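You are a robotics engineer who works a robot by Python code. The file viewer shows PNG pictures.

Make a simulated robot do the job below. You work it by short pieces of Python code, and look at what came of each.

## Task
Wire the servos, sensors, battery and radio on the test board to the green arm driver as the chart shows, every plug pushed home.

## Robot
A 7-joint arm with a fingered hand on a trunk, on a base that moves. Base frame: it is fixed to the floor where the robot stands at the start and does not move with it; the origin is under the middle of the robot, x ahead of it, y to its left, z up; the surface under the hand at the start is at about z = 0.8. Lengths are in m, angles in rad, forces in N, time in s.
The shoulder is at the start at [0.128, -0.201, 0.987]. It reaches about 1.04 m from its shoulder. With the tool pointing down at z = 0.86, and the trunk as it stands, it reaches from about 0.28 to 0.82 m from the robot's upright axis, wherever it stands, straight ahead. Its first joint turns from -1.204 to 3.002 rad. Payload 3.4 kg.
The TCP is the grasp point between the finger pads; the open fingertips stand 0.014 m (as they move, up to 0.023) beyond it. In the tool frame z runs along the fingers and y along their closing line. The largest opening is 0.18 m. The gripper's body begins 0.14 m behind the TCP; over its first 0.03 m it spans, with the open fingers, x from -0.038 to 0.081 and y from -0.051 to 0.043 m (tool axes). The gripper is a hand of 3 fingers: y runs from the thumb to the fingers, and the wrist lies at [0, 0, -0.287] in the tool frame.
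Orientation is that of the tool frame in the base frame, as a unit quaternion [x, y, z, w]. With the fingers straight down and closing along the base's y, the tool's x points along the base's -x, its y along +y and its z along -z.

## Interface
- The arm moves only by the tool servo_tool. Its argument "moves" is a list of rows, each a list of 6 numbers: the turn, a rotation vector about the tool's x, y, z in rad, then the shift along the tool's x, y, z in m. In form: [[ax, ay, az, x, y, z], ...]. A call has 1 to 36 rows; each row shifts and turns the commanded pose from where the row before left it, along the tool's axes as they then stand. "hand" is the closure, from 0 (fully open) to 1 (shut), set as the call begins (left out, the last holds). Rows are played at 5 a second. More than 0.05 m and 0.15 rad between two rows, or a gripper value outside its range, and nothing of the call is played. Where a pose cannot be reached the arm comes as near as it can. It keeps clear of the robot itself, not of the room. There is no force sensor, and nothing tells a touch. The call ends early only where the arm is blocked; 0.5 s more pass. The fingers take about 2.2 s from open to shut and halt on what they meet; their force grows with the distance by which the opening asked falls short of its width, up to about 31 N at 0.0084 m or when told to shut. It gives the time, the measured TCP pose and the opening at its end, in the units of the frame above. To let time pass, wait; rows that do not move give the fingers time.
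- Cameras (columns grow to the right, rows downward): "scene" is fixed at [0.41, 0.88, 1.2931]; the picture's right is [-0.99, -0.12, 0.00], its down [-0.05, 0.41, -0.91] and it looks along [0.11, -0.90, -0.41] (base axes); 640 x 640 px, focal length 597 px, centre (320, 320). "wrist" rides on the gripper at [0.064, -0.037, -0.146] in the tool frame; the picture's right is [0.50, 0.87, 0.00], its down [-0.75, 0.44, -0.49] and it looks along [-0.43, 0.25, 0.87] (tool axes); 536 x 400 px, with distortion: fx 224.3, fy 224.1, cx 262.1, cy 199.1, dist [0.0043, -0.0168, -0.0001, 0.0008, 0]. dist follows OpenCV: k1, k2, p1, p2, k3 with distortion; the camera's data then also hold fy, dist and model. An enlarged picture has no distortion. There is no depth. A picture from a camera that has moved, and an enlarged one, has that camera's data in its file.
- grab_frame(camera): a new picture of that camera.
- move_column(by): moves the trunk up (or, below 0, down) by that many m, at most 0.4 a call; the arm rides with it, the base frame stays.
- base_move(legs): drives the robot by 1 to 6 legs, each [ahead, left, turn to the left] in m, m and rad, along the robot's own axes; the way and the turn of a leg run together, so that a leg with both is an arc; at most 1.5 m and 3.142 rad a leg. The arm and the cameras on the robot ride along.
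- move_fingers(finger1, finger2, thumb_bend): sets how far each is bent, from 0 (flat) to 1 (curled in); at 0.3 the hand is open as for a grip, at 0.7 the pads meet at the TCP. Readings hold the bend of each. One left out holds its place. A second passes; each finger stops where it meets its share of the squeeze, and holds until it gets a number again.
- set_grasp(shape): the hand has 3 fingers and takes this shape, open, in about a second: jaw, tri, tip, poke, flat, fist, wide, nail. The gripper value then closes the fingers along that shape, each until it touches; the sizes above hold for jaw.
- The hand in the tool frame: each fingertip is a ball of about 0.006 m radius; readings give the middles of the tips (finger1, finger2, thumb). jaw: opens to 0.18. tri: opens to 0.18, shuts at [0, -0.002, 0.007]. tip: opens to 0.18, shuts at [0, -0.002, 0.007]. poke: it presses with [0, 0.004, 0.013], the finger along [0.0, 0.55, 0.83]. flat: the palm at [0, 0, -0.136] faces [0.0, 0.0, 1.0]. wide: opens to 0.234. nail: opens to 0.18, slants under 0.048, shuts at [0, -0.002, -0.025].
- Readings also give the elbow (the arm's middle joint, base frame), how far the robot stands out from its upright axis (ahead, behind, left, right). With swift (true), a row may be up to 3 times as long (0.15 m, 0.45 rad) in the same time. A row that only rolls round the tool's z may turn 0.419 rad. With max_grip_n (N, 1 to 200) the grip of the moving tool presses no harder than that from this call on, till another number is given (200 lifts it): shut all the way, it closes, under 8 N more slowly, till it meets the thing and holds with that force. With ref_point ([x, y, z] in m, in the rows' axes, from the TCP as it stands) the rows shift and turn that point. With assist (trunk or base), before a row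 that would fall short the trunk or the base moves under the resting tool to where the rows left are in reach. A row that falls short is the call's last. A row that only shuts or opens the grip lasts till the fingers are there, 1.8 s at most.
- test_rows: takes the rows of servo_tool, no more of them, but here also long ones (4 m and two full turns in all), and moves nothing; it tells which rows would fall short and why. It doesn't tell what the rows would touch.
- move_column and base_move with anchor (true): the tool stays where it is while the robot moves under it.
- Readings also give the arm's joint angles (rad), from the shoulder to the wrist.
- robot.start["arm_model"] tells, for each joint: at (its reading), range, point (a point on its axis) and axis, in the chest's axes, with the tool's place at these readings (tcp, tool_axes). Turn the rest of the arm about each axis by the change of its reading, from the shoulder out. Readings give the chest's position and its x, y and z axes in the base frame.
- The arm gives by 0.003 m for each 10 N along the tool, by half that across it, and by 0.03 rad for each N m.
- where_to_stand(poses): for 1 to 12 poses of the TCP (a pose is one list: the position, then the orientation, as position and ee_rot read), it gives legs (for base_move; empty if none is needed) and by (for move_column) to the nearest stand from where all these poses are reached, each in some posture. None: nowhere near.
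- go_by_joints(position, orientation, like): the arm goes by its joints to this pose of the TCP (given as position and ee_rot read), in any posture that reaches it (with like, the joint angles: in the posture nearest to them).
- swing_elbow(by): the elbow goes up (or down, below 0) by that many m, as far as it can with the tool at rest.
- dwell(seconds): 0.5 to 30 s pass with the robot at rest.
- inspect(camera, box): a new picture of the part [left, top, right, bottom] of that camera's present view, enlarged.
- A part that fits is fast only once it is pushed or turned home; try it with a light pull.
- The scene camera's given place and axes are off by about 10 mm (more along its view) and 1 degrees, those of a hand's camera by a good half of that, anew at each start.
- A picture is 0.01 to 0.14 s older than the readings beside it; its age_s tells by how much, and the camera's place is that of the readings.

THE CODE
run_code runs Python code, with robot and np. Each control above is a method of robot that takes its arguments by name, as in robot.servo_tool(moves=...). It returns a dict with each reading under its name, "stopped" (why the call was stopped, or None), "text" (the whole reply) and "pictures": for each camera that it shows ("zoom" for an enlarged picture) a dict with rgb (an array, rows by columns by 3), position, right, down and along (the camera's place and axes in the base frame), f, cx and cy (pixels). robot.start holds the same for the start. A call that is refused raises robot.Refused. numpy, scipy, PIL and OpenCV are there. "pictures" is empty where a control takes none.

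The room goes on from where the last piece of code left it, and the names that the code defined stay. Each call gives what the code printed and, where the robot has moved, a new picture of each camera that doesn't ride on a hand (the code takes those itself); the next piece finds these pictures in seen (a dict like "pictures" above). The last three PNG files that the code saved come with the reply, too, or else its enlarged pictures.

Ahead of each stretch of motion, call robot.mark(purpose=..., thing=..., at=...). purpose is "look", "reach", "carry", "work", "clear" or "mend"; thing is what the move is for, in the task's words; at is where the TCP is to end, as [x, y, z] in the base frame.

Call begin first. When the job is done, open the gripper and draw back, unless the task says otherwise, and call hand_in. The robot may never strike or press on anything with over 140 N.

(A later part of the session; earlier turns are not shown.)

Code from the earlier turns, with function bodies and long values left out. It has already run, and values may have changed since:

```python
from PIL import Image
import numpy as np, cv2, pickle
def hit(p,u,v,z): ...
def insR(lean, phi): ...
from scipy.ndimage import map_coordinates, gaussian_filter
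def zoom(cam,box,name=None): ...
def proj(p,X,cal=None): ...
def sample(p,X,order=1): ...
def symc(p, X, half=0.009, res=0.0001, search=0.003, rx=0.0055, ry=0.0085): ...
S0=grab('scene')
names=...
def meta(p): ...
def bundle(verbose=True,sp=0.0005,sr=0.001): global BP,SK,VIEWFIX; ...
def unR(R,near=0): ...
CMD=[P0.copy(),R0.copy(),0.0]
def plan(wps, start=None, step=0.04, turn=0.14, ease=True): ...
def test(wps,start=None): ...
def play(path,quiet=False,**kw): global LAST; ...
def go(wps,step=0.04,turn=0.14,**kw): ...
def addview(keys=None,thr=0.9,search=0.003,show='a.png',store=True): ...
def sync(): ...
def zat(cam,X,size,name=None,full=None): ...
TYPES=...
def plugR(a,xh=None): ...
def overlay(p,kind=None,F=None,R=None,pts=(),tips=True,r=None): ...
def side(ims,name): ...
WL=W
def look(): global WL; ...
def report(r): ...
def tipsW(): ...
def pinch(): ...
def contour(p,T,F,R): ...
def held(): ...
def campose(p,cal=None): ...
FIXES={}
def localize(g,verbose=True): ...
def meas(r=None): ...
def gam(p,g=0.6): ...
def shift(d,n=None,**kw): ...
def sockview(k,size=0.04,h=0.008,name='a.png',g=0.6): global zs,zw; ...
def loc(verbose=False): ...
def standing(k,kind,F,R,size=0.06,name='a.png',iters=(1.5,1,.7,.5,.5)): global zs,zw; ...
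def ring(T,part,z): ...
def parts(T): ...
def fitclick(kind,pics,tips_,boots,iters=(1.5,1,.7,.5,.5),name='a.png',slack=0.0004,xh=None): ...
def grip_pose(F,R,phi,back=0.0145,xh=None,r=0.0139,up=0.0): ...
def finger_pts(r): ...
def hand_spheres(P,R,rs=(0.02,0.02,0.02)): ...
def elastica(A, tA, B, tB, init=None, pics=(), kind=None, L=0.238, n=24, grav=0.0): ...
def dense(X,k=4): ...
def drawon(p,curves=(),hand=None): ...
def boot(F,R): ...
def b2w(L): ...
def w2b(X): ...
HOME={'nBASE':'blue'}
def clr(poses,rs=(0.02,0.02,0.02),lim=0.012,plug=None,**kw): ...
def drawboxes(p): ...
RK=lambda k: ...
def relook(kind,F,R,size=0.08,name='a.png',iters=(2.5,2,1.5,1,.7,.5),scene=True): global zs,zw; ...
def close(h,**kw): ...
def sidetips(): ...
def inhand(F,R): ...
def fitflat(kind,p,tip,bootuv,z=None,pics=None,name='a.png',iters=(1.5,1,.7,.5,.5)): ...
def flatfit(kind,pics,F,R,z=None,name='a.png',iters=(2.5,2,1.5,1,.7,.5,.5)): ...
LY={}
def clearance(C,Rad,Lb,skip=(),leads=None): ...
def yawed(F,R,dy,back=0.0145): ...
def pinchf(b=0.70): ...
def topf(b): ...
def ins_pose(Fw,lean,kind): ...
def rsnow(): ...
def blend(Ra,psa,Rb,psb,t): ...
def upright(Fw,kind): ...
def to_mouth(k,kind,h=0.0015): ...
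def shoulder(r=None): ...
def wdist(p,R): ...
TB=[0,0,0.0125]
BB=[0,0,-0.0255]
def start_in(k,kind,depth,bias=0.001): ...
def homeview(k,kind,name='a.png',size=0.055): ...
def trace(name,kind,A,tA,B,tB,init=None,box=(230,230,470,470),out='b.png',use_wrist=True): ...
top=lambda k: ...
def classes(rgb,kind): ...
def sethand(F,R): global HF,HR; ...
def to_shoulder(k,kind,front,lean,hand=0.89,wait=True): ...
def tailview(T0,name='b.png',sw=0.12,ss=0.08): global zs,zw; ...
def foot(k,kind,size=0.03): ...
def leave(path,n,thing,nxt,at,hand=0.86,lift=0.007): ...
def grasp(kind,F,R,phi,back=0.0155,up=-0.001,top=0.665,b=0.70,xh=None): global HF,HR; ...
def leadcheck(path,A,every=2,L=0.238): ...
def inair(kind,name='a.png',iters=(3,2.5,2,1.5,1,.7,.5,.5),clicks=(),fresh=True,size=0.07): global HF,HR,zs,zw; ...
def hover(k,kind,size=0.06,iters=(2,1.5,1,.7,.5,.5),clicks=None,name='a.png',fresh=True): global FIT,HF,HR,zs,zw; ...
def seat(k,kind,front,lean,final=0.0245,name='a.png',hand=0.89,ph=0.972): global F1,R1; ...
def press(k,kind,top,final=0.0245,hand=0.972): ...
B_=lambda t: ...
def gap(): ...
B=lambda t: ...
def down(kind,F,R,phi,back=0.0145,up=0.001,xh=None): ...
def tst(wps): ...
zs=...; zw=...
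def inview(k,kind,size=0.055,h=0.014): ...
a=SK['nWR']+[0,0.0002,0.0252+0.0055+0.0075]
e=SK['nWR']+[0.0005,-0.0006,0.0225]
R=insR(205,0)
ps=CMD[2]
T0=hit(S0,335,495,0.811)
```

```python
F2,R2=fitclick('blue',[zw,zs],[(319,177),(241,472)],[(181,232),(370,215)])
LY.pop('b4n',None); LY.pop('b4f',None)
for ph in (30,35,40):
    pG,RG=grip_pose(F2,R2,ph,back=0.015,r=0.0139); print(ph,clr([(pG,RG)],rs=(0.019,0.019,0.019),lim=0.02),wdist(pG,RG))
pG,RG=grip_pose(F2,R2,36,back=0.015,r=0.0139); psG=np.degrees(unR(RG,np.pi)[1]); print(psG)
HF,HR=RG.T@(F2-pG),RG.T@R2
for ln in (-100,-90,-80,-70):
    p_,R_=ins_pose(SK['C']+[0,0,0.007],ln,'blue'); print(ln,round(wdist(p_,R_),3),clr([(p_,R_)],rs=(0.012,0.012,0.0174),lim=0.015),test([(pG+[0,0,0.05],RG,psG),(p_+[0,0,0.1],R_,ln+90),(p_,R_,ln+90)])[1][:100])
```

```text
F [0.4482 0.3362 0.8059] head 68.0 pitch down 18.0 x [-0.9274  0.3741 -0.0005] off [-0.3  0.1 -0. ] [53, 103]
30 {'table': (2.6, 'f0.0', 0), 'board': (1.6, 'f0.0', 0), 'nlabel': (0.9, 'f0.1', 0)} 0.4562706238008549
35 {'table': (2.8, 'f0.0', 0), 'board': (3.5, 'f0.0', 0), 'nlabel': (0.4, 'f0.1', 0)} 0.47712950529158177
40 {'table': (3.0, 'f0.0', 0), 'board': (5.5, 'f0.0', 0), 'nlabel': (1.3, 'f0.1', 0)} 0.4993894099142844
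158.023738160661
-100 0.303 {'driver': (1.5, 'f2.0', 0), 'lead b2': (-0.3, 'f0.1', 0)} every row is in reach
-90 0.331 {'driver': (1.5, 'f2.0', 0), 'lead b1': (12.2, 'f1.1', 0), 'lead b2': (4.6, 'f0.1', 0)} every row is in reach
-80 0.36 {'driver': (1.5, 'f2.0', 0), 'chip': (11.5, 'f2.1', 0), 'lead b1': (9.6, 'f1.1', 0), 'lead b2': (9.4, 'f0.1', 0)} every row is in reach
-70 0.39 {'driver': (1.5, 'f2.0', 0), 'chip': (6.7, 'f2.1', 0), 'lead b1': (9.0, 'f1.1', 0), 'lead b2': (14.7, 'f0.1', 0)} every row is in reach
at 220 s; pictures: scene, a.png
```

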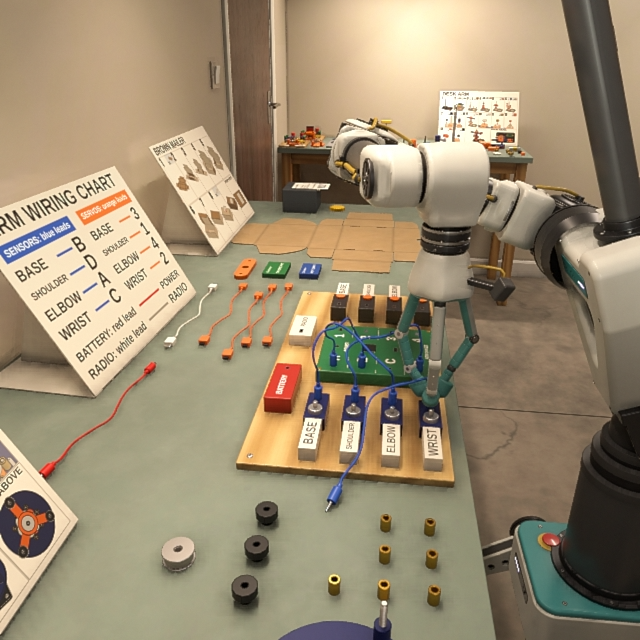

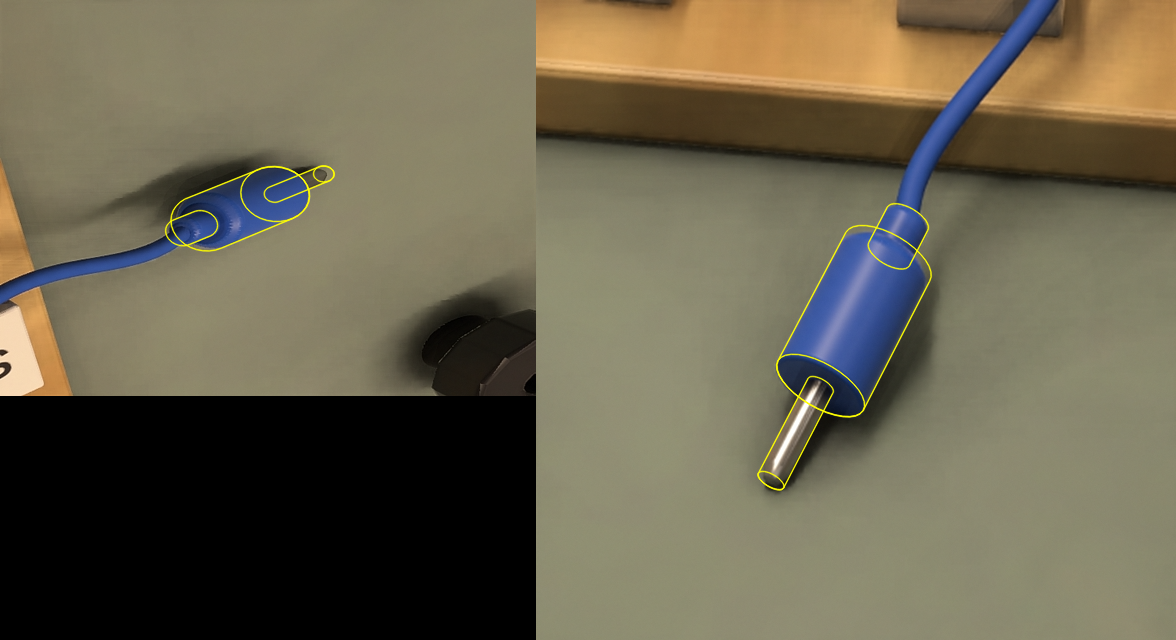

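```python
tgt=SK['C']
pG,RG=grip_pose(F2,R2,45,back=0.0155,r=0.0139); psG=np.degrees(unR(RG,np.pi)[1]); print(clr([(pG,RG)],rs=(0.019,0.019,0.019),lim=0.02))
c=meas()[0]; B=lambda t:blend(CMD[1],CMD[2],RG,np.radians(psG),t)
wps=[(c+[-0.003,0,0.045],CMD[1]),(np.array([0.36,0.225,0.94]),*B(0.35)),(np.array([0.425,0.305,0.895]),*B(0.88)),(pG+[0,0,0.02],RG,psG)]
path=plan(wps,start=(c+[0,0,0.006],CMD[1],CMD[2]),turn=0.145); r=test(wps); print(len(path),r); print(clr(path[1:],rs=(0.019,0.019,0.019),lim=0.015))
if 'every row' in r[1]:
    leave(path,3,'blue plug in the WRIST sensor','other plug of the WRIST sensor lead',pG,hand=0.865,lift=0.011)
    F2,R2=relook('blue',F2,R2,iters=(4,3,2.5,2,1.5,1,.7,.5))
    Image.fromarray(np.hstack([foot(k,'blue') for k in ('nWR','nEL','D')])).save('c.png')
```

```text
{'table': (3.3, 'f0.0', 0), 'board': (7.3, 'f0.0', 0), 'nlabel': (3.0, 'f0.1', 0)}
19 (7, 'every row is in reach')
{'nlabel': (13.8, 'f0.1', 17)}
t 225.5 stop None p [0.4436 0.3231 0.8399] err mm [-0.2 -2.3 -0.2] (read [ 0.1 -0.7  1.1] ) mrad [-6.   1.5  5.1] q [ 2.41 -0.06 -1.74  1.57 -1.28  0.96  0.43]
   bend [0.65, 0.65, 0.65] tips [[15.0, 9.2, 6.4], [-15.4, 9.1, 7.3], [-0.1, -17.9, 6.5]]
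no landmarks
  n 0 true err mm [-0.2 -2.3 -0.2] front above [ 68.4 269.1 -10.8]
F [0.4482 0.3352 0.8044] moved [-0.  -1.  -1.5] head 67.5 pitch down 19.1 x [-0.9241  0.3821 -0.0031] off [-0.1 -0.1  0.1] [67, 97]
at 226 s; pictures: scene, a.png, c.png
```

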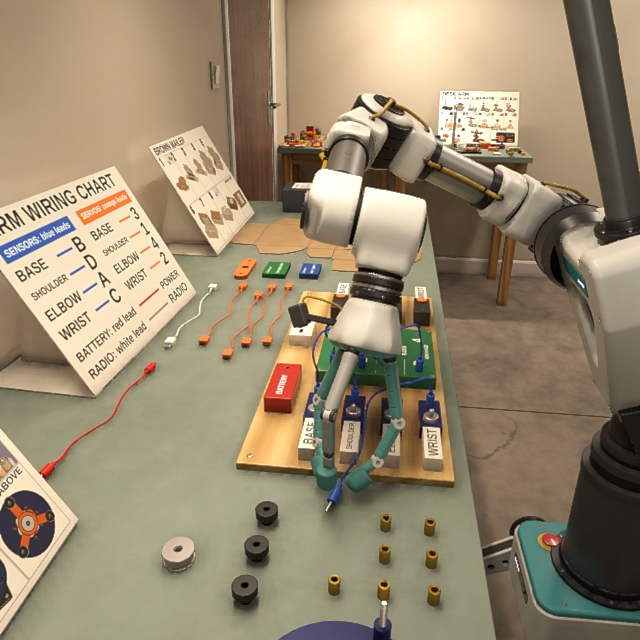

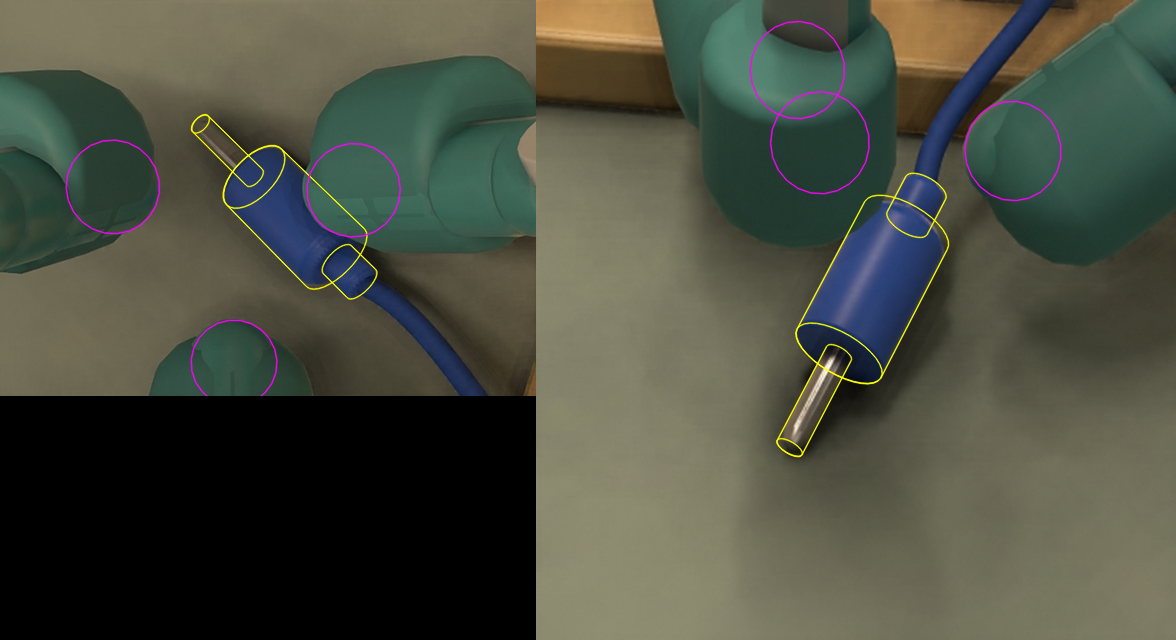

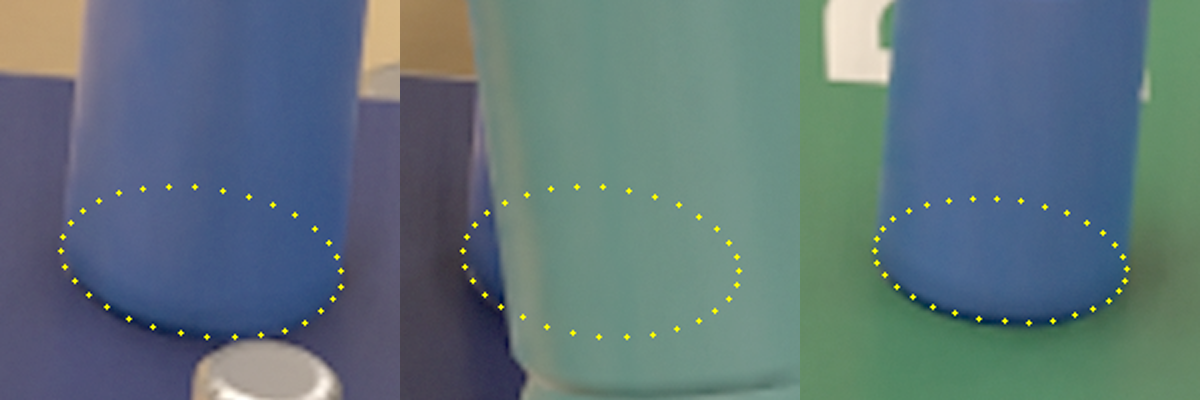

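```python
grasp('blue',F2,R2,45,back=0.0158,up=0.0,top=0.658); print(gap())
```

```text
t 227.9 stop None p [0.4439 0.3257 0.8213] err mm [0.3 1.4 2.5] (read [0.6 2.  0.6] ) mrad [2.9 2.9 0.6] q [ 2.4  -0.08 -1.76  1.56 -1.3   0.95  0.45]
   bend [0.68, 0.68, 0.65] tips [[8.1, 3.3, 8.7], [-9.2, 3.3, 9.4], [0.0, -16.9, 7.2]]
no landmarks
  n 0 true err mm [0.3 1.4 2.5] front above [ 68.7 271.5 -29.5]
F [0.4484 0.3405 0.8061] moved [-0.5  3.5  2.4] head 69.3 pitch down 19.0 x [-0.9349  0.3549  0.0064] off [ 0.3  0.  -0. ] [32, 52]
phi 45.0 skew -1.7 pinch side/up/back [ 0.4  0.7 15.4] x axis [-1.    0.03 -0.02]
0.01731415605797753
at 228 s; pictures: scene, a.png
```

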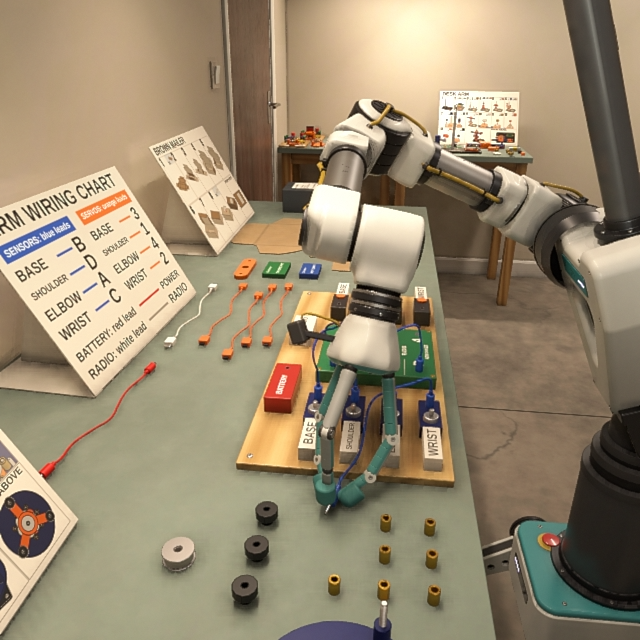

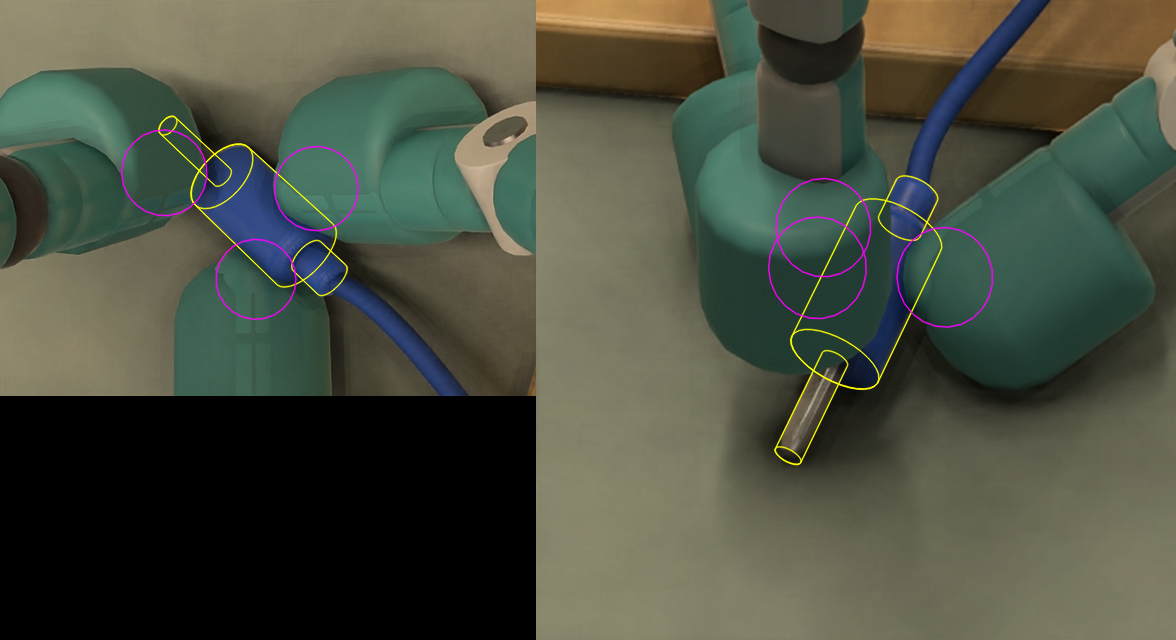

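```python
sync(); pI,RI=ins_pose(tgt+[0,0,0.0195],-83,'blue'); c=CMD[0].copy(); R0_=CMD[1].copy(); ps0=CMD[2]
B=lambda t:blend(R0_,ps0,RI,np.radians(7),t)
wps=[(c+[-0.004,-0.01,0.035],R0_),(np.array([0.425,0.245,0.94]),*B(0.15)),(np.array([0.415,0.16,0.985]),*B(0.47)),(np.array([0.392,0.075,0.975]),*B(0.8)),(pI+[0,-0.006,0.055],*B(0.97)),(pI+[0,-0.002,0.02],RI,7)]
path=plan(wps,step=0.032); r=test(wps+[(pI-[0,0,0.014],RI)]); print(len(path),r); cl=clr(path[2:],rs=rsnow(),plug='blue',lim=0.02); print(cl); print(leadcheck(path,top('nWR')))
```

```text
24 (8, 'every row is in reach')
{'lead b3': (9.4, 'tip', 13), 'lead b2': (17.7, 'f0.0', 21)}
['0.180/r61/17f1.0', '0.154/r51/17f1.0', '0.141/r46/16f1.0', '0.141/r46/17f1.0', '0.146/r48/18f1.0', '0.148/r49/19f0.0', '0.148/r49/19f0.0', '0.151/r49/19f0.0', '0.155/r48/19f0.0', '0.156/r47/19f0.0', '0.144/r50/19f0.0', '0.120/r49/18f0.0']
at 228 s; pictures: scene
```

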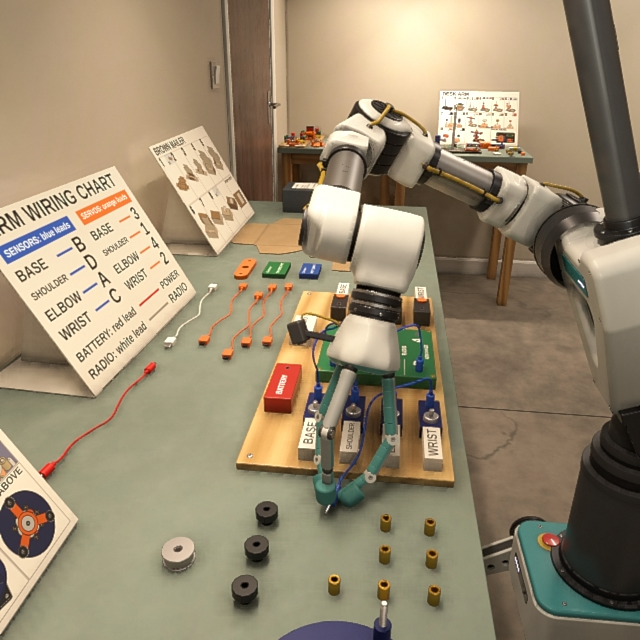

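```python
wps=[(c+[-0.004,-0.01,0.035],R0_),(np.array([0.41,0.25,0.94]),*B(0.15)),(np.array([0.385,0.17,0.99]),*B(0.47)),(np.array([0.378,0.08,0.98]),*B(0.8)),(pI+[0,-0.006,0.055],*B(0.97)),(pI+[0,-0.002,0.016],RI,7)]
path=plan(wps,step=0.032); print(test(wps),clr(path[2:],rs=rsnow(),plug='blue',lim=0.02))
robot.mark(purpose='carry',thing='blue lead plug to driver socket C',at=pI.tolist())
play(path[:3])
if gap()>0.0165:
    play(path[3:]); loc(); F,R=held(); c=F-0.002*R[:,2]; zw=zat('wrist',c,0.075,full=WL); zs=zat('scene',c,0.065)
    side([overlay(gam(p,0.7),'blue',F,R,tips=False) for p in (zw,zs)],'a.png'); print(gap())
```

```text
(8, 'every row is in reach') {'lead b2': (17.3, 'f0.1', 21)}
t 229.1 stop None p [0.4321 0.2985 0.8894] err mm [ 1.4  2.8 -1.2] (read [ 2.5  2.3 -1.9] ) mrad [ 0.1 -4.  -3.4] q [ 2.47  0.01 -1.68  1.62 -1.22  1.03  0.5 ]
   bend [0.68, 0.68, 0.65] tips [[8.1, 3.3, 8.7], [-10.1, 4.3, 8.7], [0.0, -16.9, 7.2]]
t 233.8 stop None p [0.3772 0.0543 0.8873] err mm [-2.2  2.2 -2.1] (read [-0.3  1.  -2.5] ) mrad [ 2.  -3.   0.4] q [ 2.54  0.9  -2.06  2.22 -0.72  0.72  2.36]
   bend [0.68, 0.68, 0.65] tips [[8.1, 3.3, 8.7], [-10.1, 4.3, 8.7], [0.0, -16.9, 7.2]]
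  n 2 true err mm [-1.8  1.9 -2. ] front above [-1.7 -0.1 33.6]
0.018227451824103118
at 234 s; pictures: scene, a.png
```

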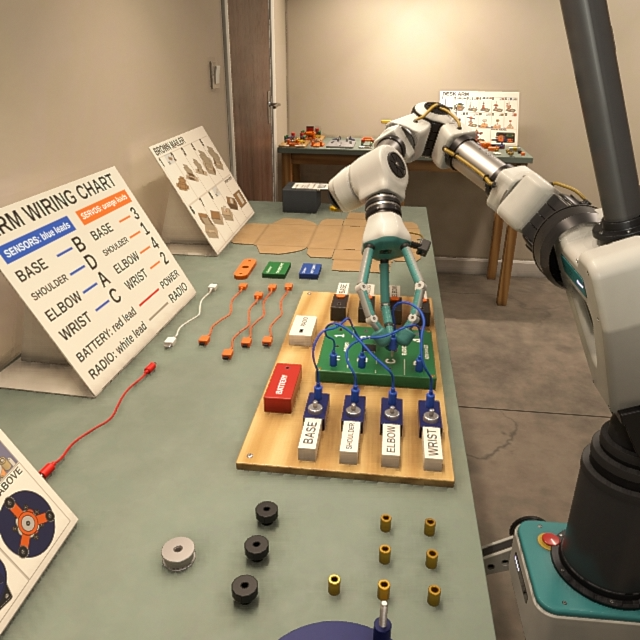

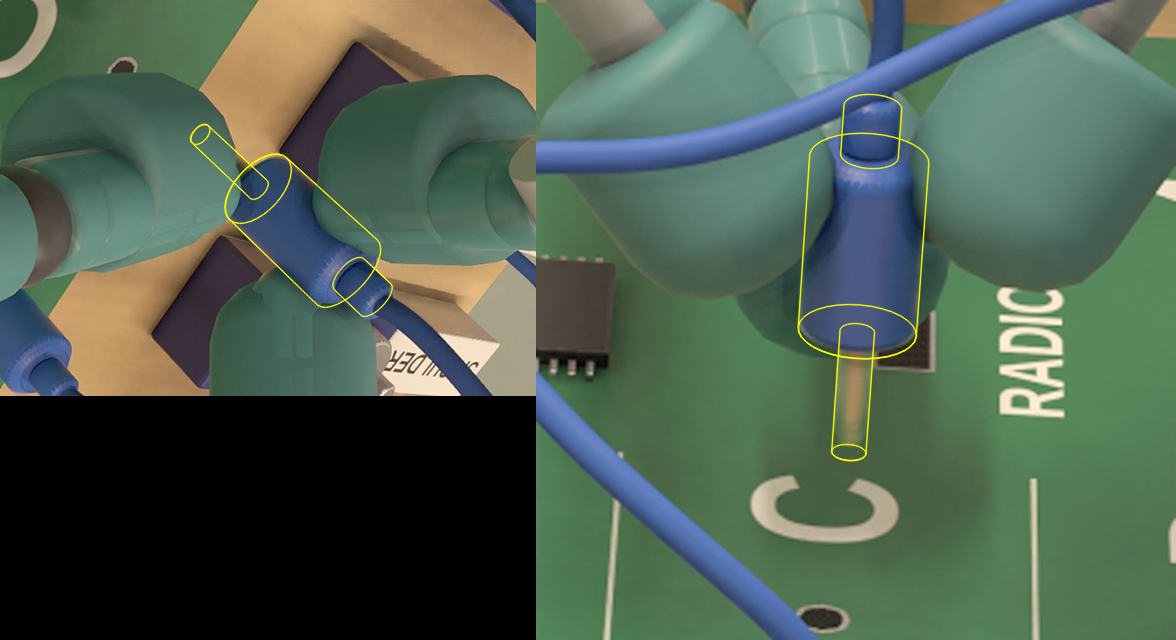

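```python
def hovview(k,kind,size=0.06):
    global zw,zs
    loc(); c=SK[k]+[0,0,0.021 if kind=='blue' else 0.017]; zw=zat('wrist',c,size*1.25,full=WL); zs=zat('scene',c,size); F,R=held()
    side([overlay(gam(p,0.7),kind,F,R,pts=[SK[k]],tips=False) for p in (zw,zs)],'a.png'); print('tip',np.round((F+TYPES[kind]['nl']*R[:,2]-SK[k])*1e3,1),'top leans',np.round(-np.degrees(R[:2,2]),1))
sync(); pI,RI=ins_pose(tgt+[0,0,0.019],-83,'blue'); go([(pI,RI)],step=0.01); hovview('C','blue')
```

```text
t 234.9 stop None p [0.3818 0.0523 0.8749] err mm [ 2.4 -1.8  2. ] (read [ 1.8 -1.7  0.4] ) mrad [ 2.  -3.7 -9.3] q [ 2.52  0.9  -2.08  2.23 -0.75  0.7   2.36]
   bend [0.68, 0.68, 0.65] tips [[8.1, 3.3, 8.7], [-10.1, 4.3, 8.7], [0.0, -16.9, 7.2]]
no landmarks
  n 0 true err mm [ 2.4 -1.8  2. ] front above [ 2.6 -1.8 21. ]
tip [ 2.6 -1.7  7. ] top leans [-0.2 -0.1]
at 235 s; pictures: scene, a.png
```

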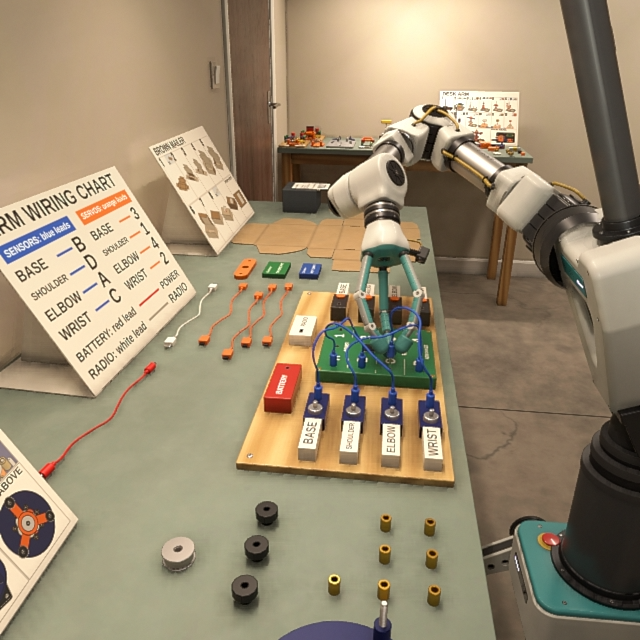

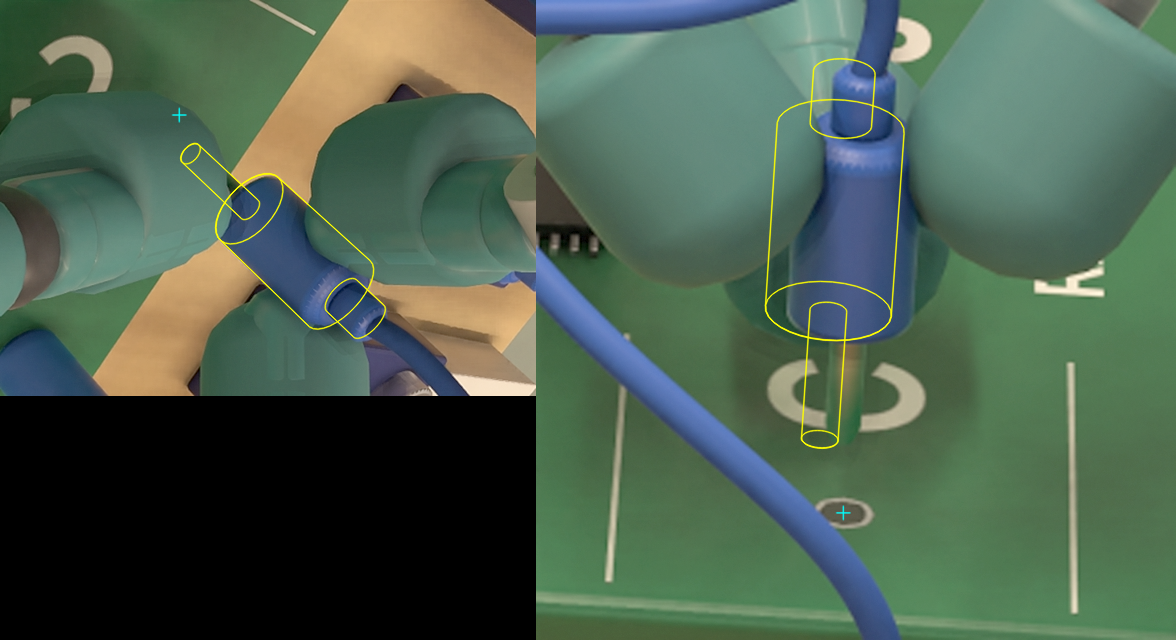

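```python
Image.fromarray(WL['rgb']).resize((1072,800),Image.BICUBIC).save('a.png')
```

```text
at 235 s; pictures: a.png
```

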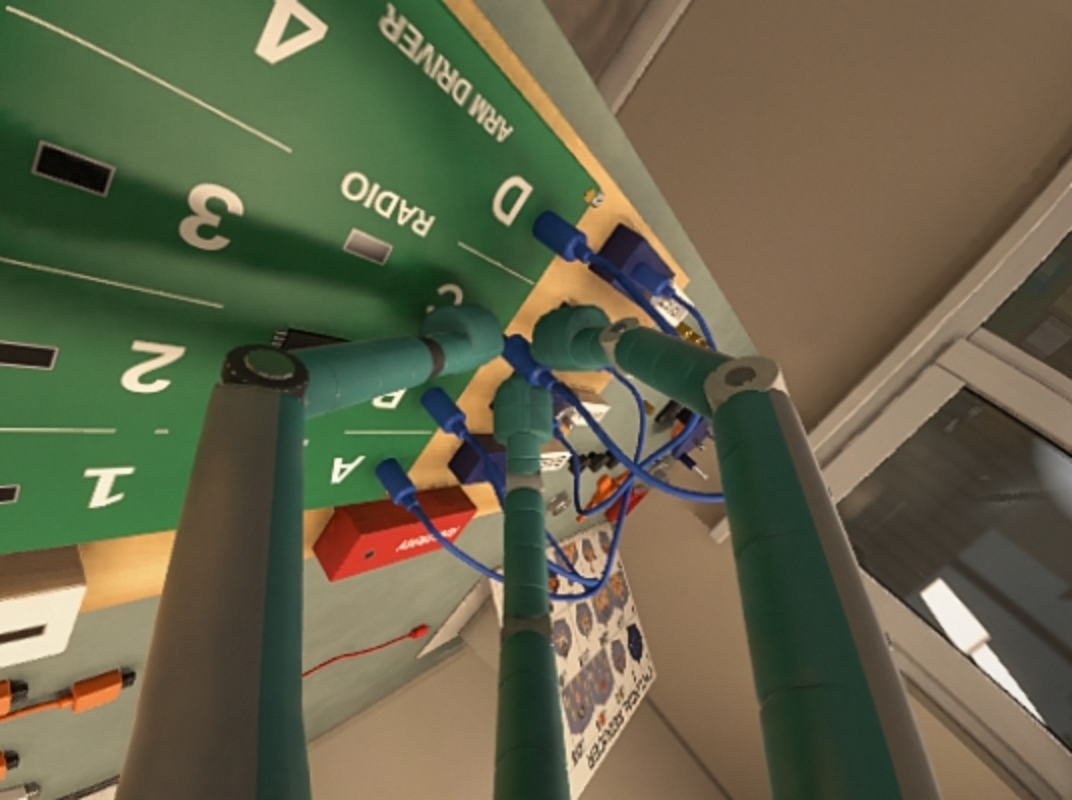

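```python
g=addview(store=False,show='b.png',thr=0.8,search=0.004); localize(g,True); F,R=held()
c=SK['C']+[0,0,0.021]; zw=zat('wrist',c,0.075,full=WL); zs=zat('scene',c,0.06)
side([overlay(gam(p,0.7),'blue',F,R,pts=[SK['C']],tips=False) for p in (zw,zs)],'a.png'); print('tip',np.round((F+0.014*R[:,2]-SK['C'])*1e3,1))
```

```text
fix [ 0.5 -1.2  0.5  3.5  1.8  0.3] {'batt': 0.03}
tip [ 0.8 -1.   6.2]
at 235 s; pictures: b.png, a.png
```

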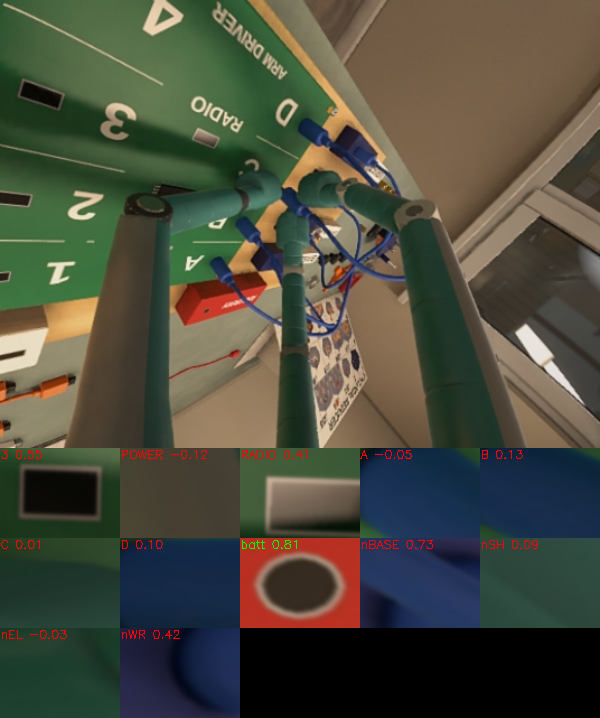

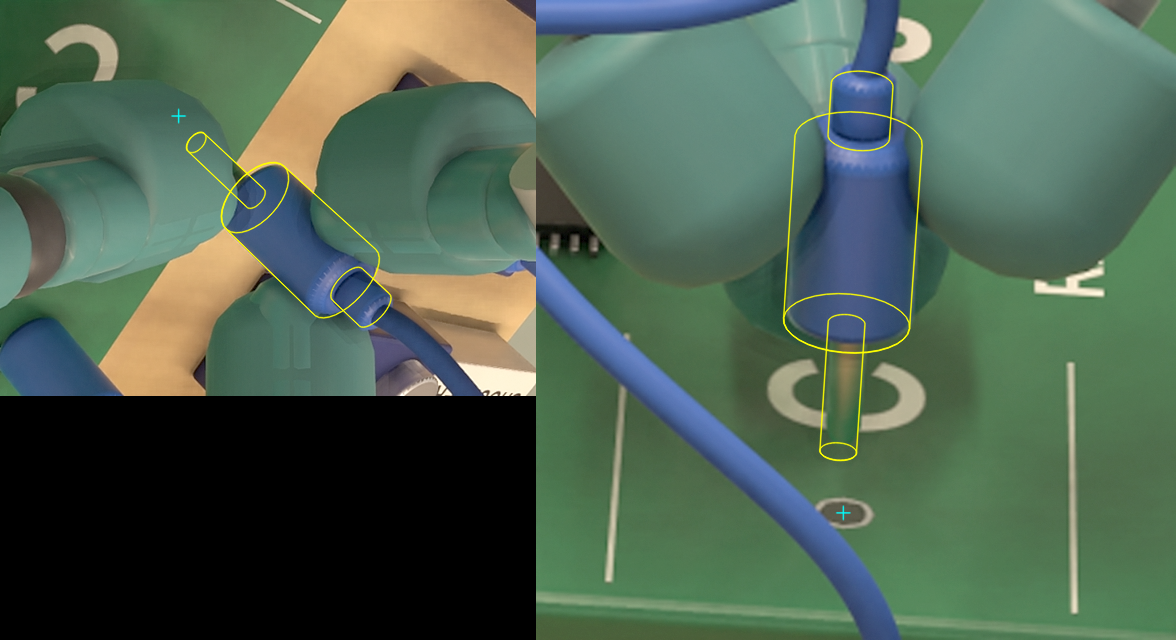

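```python
_symc=symc
def symc(p,X,**kw):
    a=_symc(p,X,**kw)
    if a[1]>0.96: return a
    f=gaussian_filter(p['rgb'].astype(float),(1,1,0))+6; ch=f/f.sum(-1,keepdims=True); q=dict(p); q['rgb']=np.clip((ch-1/3)*500+128,0,255).astype(np.uint8)
    b=_symc(q,X,**kw); return b if b[1]>a[1] else a
FIXES.pop(tuple(np.round(WL['position'],4)),None)
g=addview(store=False,show='b.png',thr=0.9,search=0.004); localize(g,True); F,R=held()
c=SK['C']+[0,0,0.021]; zw=zat('wrist',c,0.075,full=WL); zs=zat('scene',c,0.06)
side([overlay(gam(p,0.7),'blue',F,R,pts=[SK['C']],tips=False) for p in (zw,zs)],'a.png'); print('tip',np.round((F+0.014*R[:,2]-SK['C'])*1e3,1))
```

```text
fix [ 0.5 -1.2  0.5  3.5  1.8  0.3] {'batt': 0.03}
tip [ 0.8 -1.   6.2]
at 235 s; pictures: b.png, a.png
```

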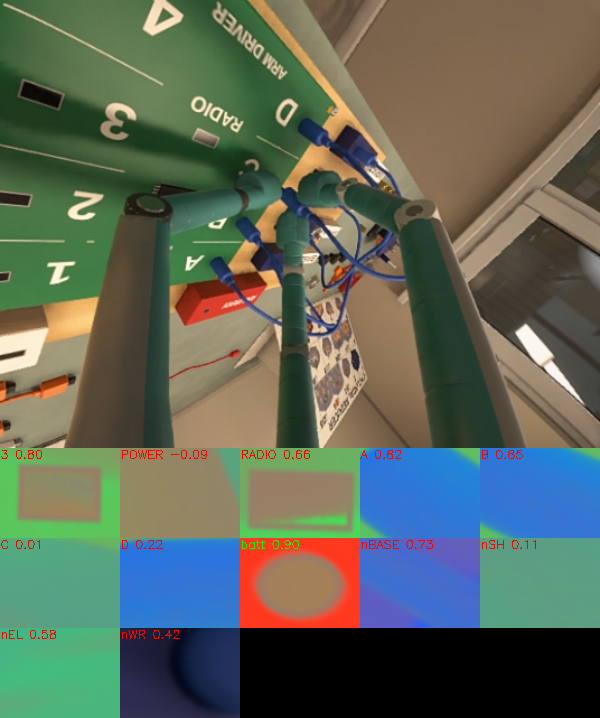

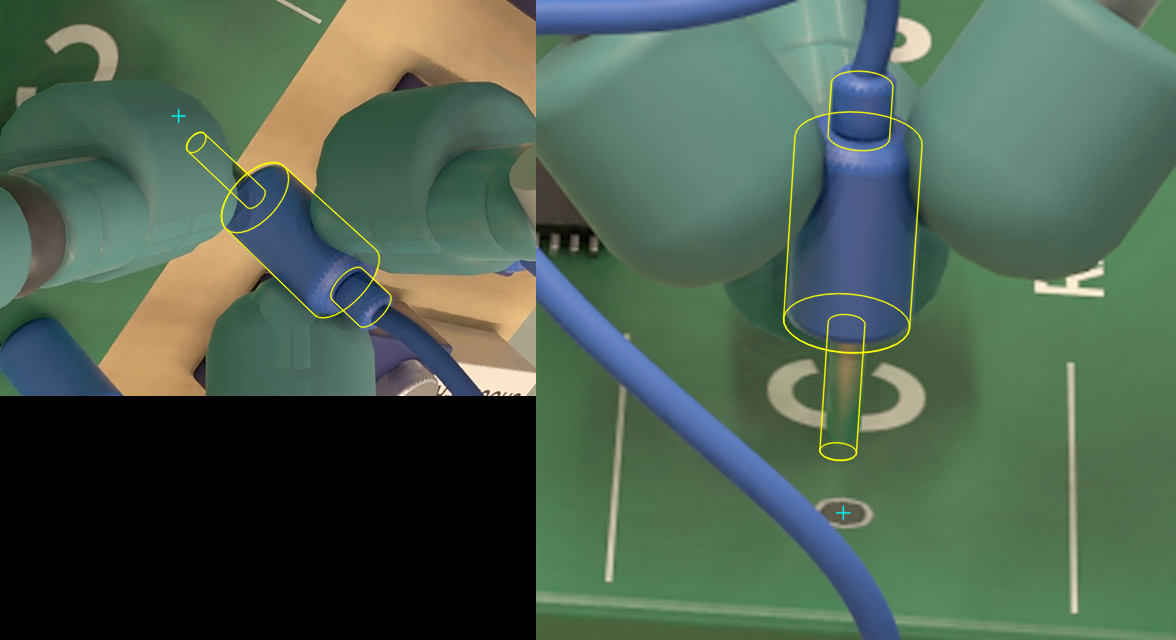

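```python
def rimc(p,k,search=0.004,res=0.0001):
    X=SK[k]; n=int((0.009+search)/res); g=np.arange(-n,n+1)*res; cs,sn=np.cos(BP[2]),np.sin(BP[2])
    A,Bq=np.meshgrid(g,g,indexing='ij'); G=np.stack([X[0]+cs*A-sn*Bq,X[1]+sn*A+cs*Bq,np.full(A.shape,X[2])],-1)
    im=sample(p,G); w=gaussian_filter(np.log(im.min(-1)+10.),1.2)
    if k in('1','2','3','4','RADIO') or k[0]=='s':
        hx,hy=(0.0035,0.0075) if k=='RADIO' else (0.0034,0.0059); t=np.linspace(-.85,.85,12)
        P=np.r_[np.c_[t*0+hx,t*hy],np.c_[t*0-hx,t*hy],np.c_[t*hx,t*0+hy],np.c_[t*hx,t*0-hy]]; N=np.repeat([[1,0],[-1,0],[0,1],[0,-1]],12,0)
    else:
        t=np.linspace(0,2*np.pi,48,endpoint=False); N=np.c_[np.cos(t),np.sin(t)]; P=N*(0.0039 if k in('POWER','batt') else 0.0028)
    s=int(search/res); I=np.round((P-N*0.0003)/res).astype(int)+n; O=np.round((P+N*0.0004)/res).astype(int)+n
    C=np.stack([w[i-s:i+s+1,j-s:j+s+1]-w[a-s:a+s+1,b-s:b+s+1] for (i,j),(a,b) in zip(I,O)]); S=gaussian_filter(np.tanh(C/0.6).mean(0),1)
    i,j=np.unravel_index(S.argmax(),S.shape); q=np.percentile(C[:,i,j],15)
    return proj(p,G[n+i-s,n+j-s]),q,im[n+i-s-55:n+i-s+56,n+j-s-85:n+j-s+86]
def loc(verbose=False,search=0.004,show=None):
    Wd=look(); FIXES.pop(tuple(np.round(Wd['position'],4)),None); g=[]; o,R=campose(Wd); info={}
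    for k in names:
        if k in HOME: continue
        X=SK[k]; c=(X-o)@R
        if c[2]<0.03: continue
        u,v=proj(Wd,X)
        if not(14<u<522 and 12<v<388): continue
        hw=max(24,224*0.022/c[2]); z=zoom('wrist',[max(0,u-hw),max(0,v-hw*.75),min(536,u+hw),min(400,v+hw*.75)])
        rect=k[0] in 's1234' or k.lower()=='radio'
        uv,s,t=_symc(z,X,search=search,rx=0.0055 if k[0]!='n' else 0.0045,ry=0.0085 if rect else 0.0055 if k[0]!='n' else 0.0045)
        ok=s>0.93 and t.std((0,1)).max()>12
        if k!='radio':
            uv2,q,_=rimc(z,k,search); d=np.linalg.norm(hit(z,*uv,X[2])-hit(z,*uv2,X[2]))*1e3; info[k]=(round(s,2),round(q,2),round(d,1))
            if q>0.12 and not(ok and d<0.5): uv=uv2; ok=True
        if ok: g.append((k,meta(z),uv,0))
    if verbose: print(info)
    localize(g,verbose); p,R=meas(); print('  n',len(g),'true err mm',np.round((p-CMD[0])*1e3,1),'front above',np.round((held()[0]-tgt)*1e3,1))
loc(True); F,R=held()
c=SK['C']+[0,0,0.021]; zw=zat('wrist',c,0.075,full=WL); zs=zat('scene',c,0.06)
side([overlay(gam(p,0.7),'blue',F,R,pts=[SK['C']],tips=False) for p in (zw,zs)],'a.png'); print('tip',np.round((F+0.014*R[:,2]-SK['C'])*1e3,1))
```

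```text
{'2': (np.float64(0.89), np.float64(0.51), np.float64(0.1)), '3': (np.float64(0.55), np.float64(0.5), np.float64(0.1)), 'POWER': (np.float64(-0.11), np.float64(-0.01), np.float64(3.3)), 'RADIO': (np.float64(0.41), np.float64(0.7), np.float64(3.1)), 'C': (np.float64(0.01), np.float64(-0.01), np.float64(6.4)), 'batt': (np.float64(0.81), np.float64(0.26), np.float64(0.0))}
fix [ 0.3 -1.8  0.7  2.2  1.9 -1.9] {'2': 0.09, '3': 0.03, 'RADIO': 0.12, 'batt': 0.01}
  n 4 true err mm [ 0.6 -1.   0.7] front above [ 0.8 -1.  19.7]
tip [ 0.8 -1.   5.7]
at 235 s; pictures: a.png
```

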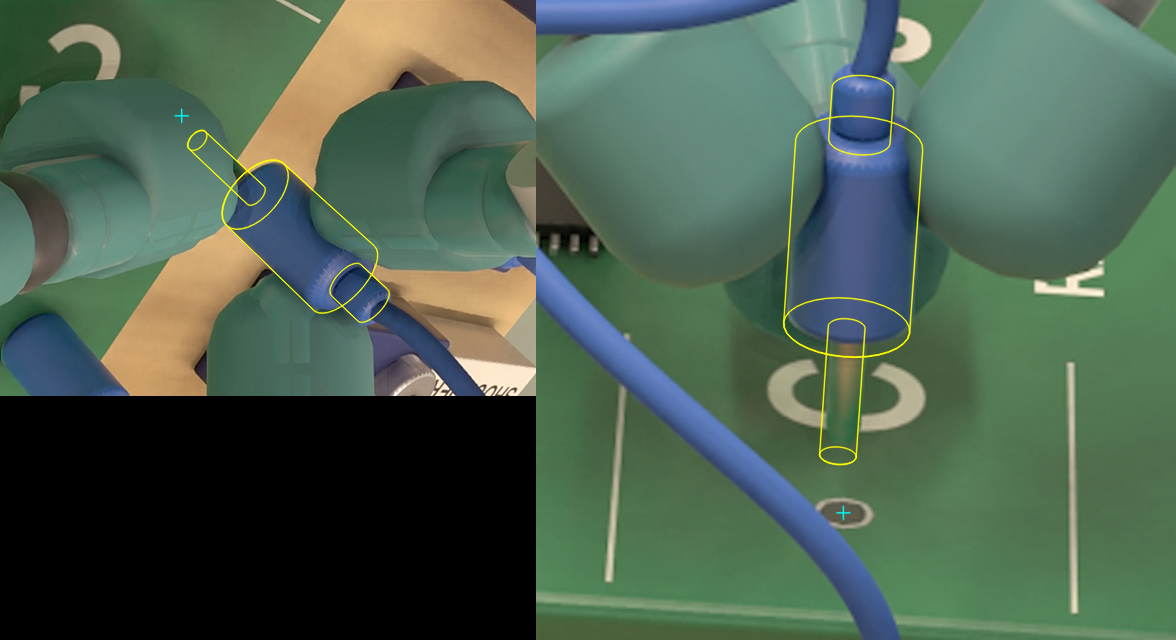

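```python
hover('C','blue',fresh=False,iters=(1,.7,.5,.5),clicks=[('s',TB,(308,431)),('s',BB,(330,76)),('w',BB,(374,306))])
```

```text
phi 44.3 skew -1.7 pinch side/up/back [-0.4 -0.3 15.1] x axis [-1.    0.03 -0.02]
tip offset [ 0.5 -1.5  6.6] top leans [-0.2 -0.8]  [29, 28] off [-0.1 -0.1  0.2]
at 235 s; pictures: a.png
```

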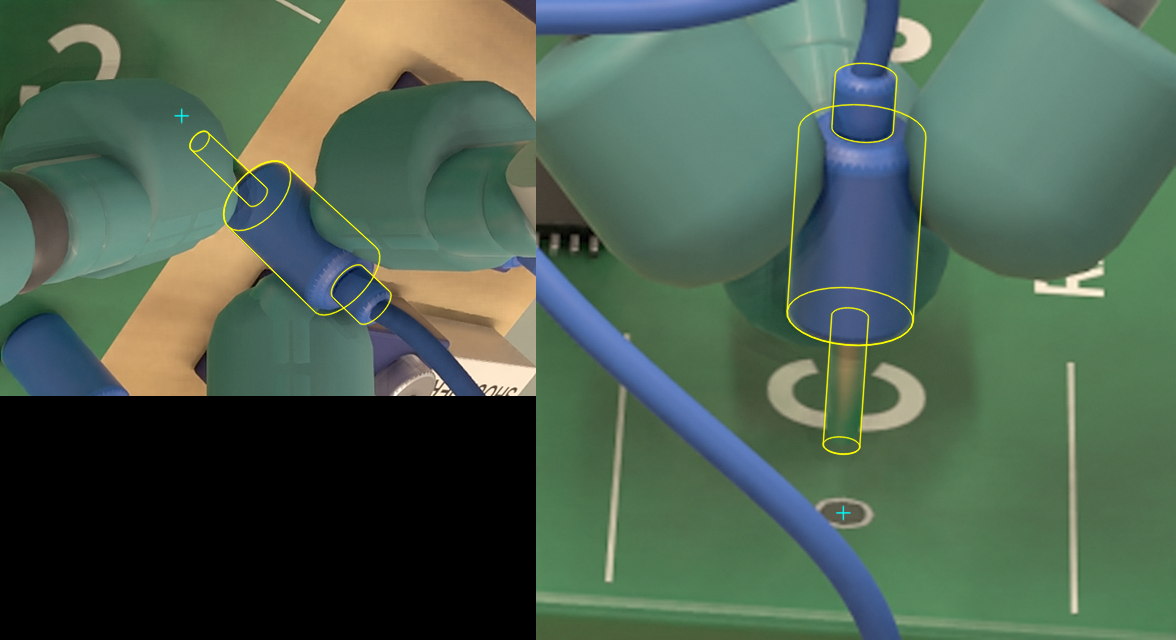

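```python
robot.mark(purpose='work',thing='blue lead plug into driver socket C',at=(CMD[0]+[0,0.001,-0.0145]).tolist())
start_in('C','blue',0.008,bias=0.0005); inview('C','blue')
```

```text
t 236.1 stop None p [0.3811 0.0533 0.8617] err mm [ 1.5 -0.7  2.6] (read [ 1.1 -1.4  1.6] ) mrad [ 2.3  1.3 -1.5] q [ 2.5   0.9  -2.09  2.24 -0.77  0.67  2.35]
   bend [0.68, 0.68, 0.65] tips [[8.9, 4.1, 9.4], [-9.0, 4.7, 9.4], [0.0, -16.9, 7.2]]
  n 3 true err mm [-0.2  0.3  1.7] front above [-0.2 -0.4  7.8]
front [-0.2 -0.4  7.8]
at 236 s; pictures: scene, a.png
```

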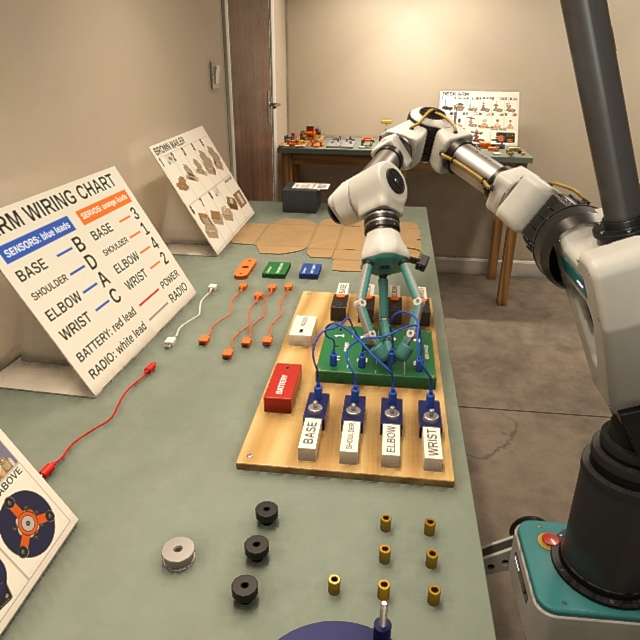

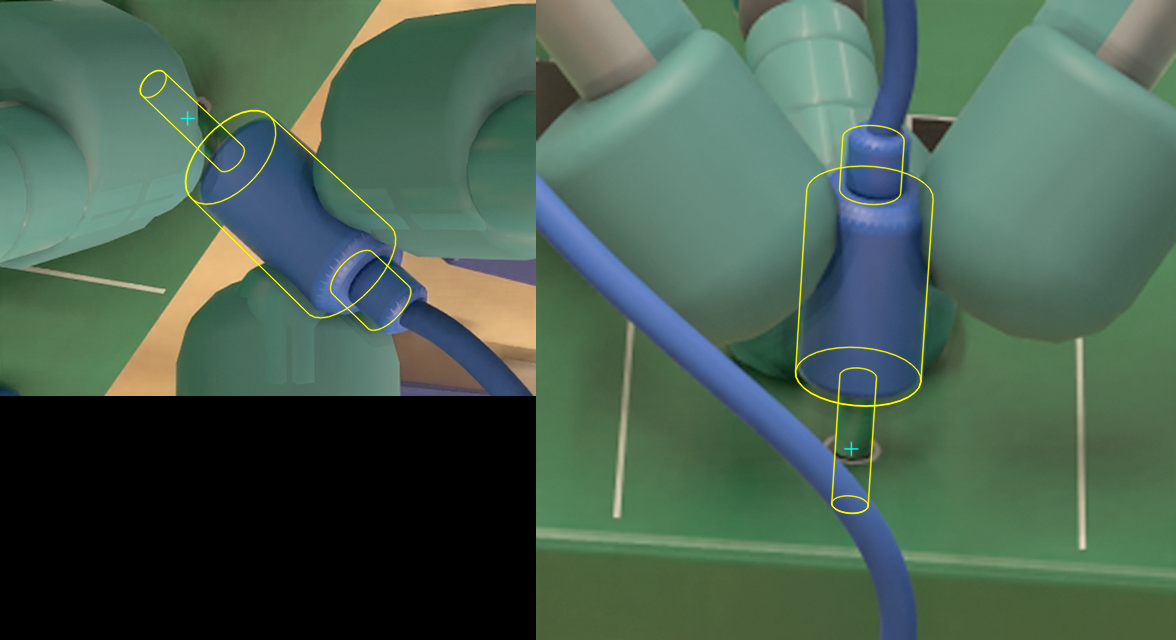

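```python
def press(k,kind,top,final=0.0215,hand=0.978,gapz=0.0058):
    sync(); c=CMD[0].copy(); R=CMD[1]; ps=CMD[2]; need=top[2]+gapz+0.0073
    a=np.array([top[0],top[1],need]); e=np.array([*(SK[k][:2]*0.9+a[:2]*0.1),SK[k][2]+final])
    if need-c[2]>0.0008: play([(a,R,ps)],quiet=True)
    n=int(np.ceil((a[2]-e[2])/0.004))
    play([(a,R,ps),(a,R,ps)]+[(np.r_[a[:2]+(e-a)[:2]*min(1,2*(i+1)/n),a[2]+(e-a)[2]*(i+1)/n],R,ps) for i in range(n)],hand=hand)
robot.mark(purpose='work',thing='press blue plug home in socket C',at=(SK['C']+[0,0,0.03]).tolist())
seat('C','blue',0.0085,-83,final=0.0215,ph=0.978)
Image.fromarray(foot('C','blue')).save('c.png')
```

```text
t 238.3 stop None p [0.3802 0.0632 0.8793] err mm [ 1.2 -0.3  1.2] (read [ 2.  -0.   1.5] ) mrad [-0.8  1.2  0.6] q [ 2.82  0.27 -2.02  1.92 -0.78  1.22  2.75]
   bend [0.66, 0.65, 0.65] tips [[13.9, 8.1, 8.0], [-14.3, 9.1, 7.1], [-0.4, -16.4, 6.4]]
  n 6 true err mm [0.3 0.5 0.6] front above [ 2.1 -6.3 24.9]
front [-0.  -0.   6.3] top leans deg [-0.2  0.3] [14, 2]
t 240.1 stop None p [0.379  0.0634 0.8635] err mm [-0.  -0.1  7.6] (read [ 0.2 -1.   6.8] ) mrad [ 5.3 -5.8 -2.9] q [ 2.8   0.26 -2.04  1.94 -0.81  1.18  2.77]
   bend [0.7, 0.7, 0.69] tips [[6.4, 3.9, 5.2], [-6.9, 3.5, 6.5], [0.8, -7.1, 6.8]]
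  n 6 true err mm [-0.3 -0.6  6.3] front above [ 1.5 -7.3  8.4]
tcp over socket [-0.3 -0.6 27.8]
at 240 s; pictures: scene, b.png, a.png, c.png
```

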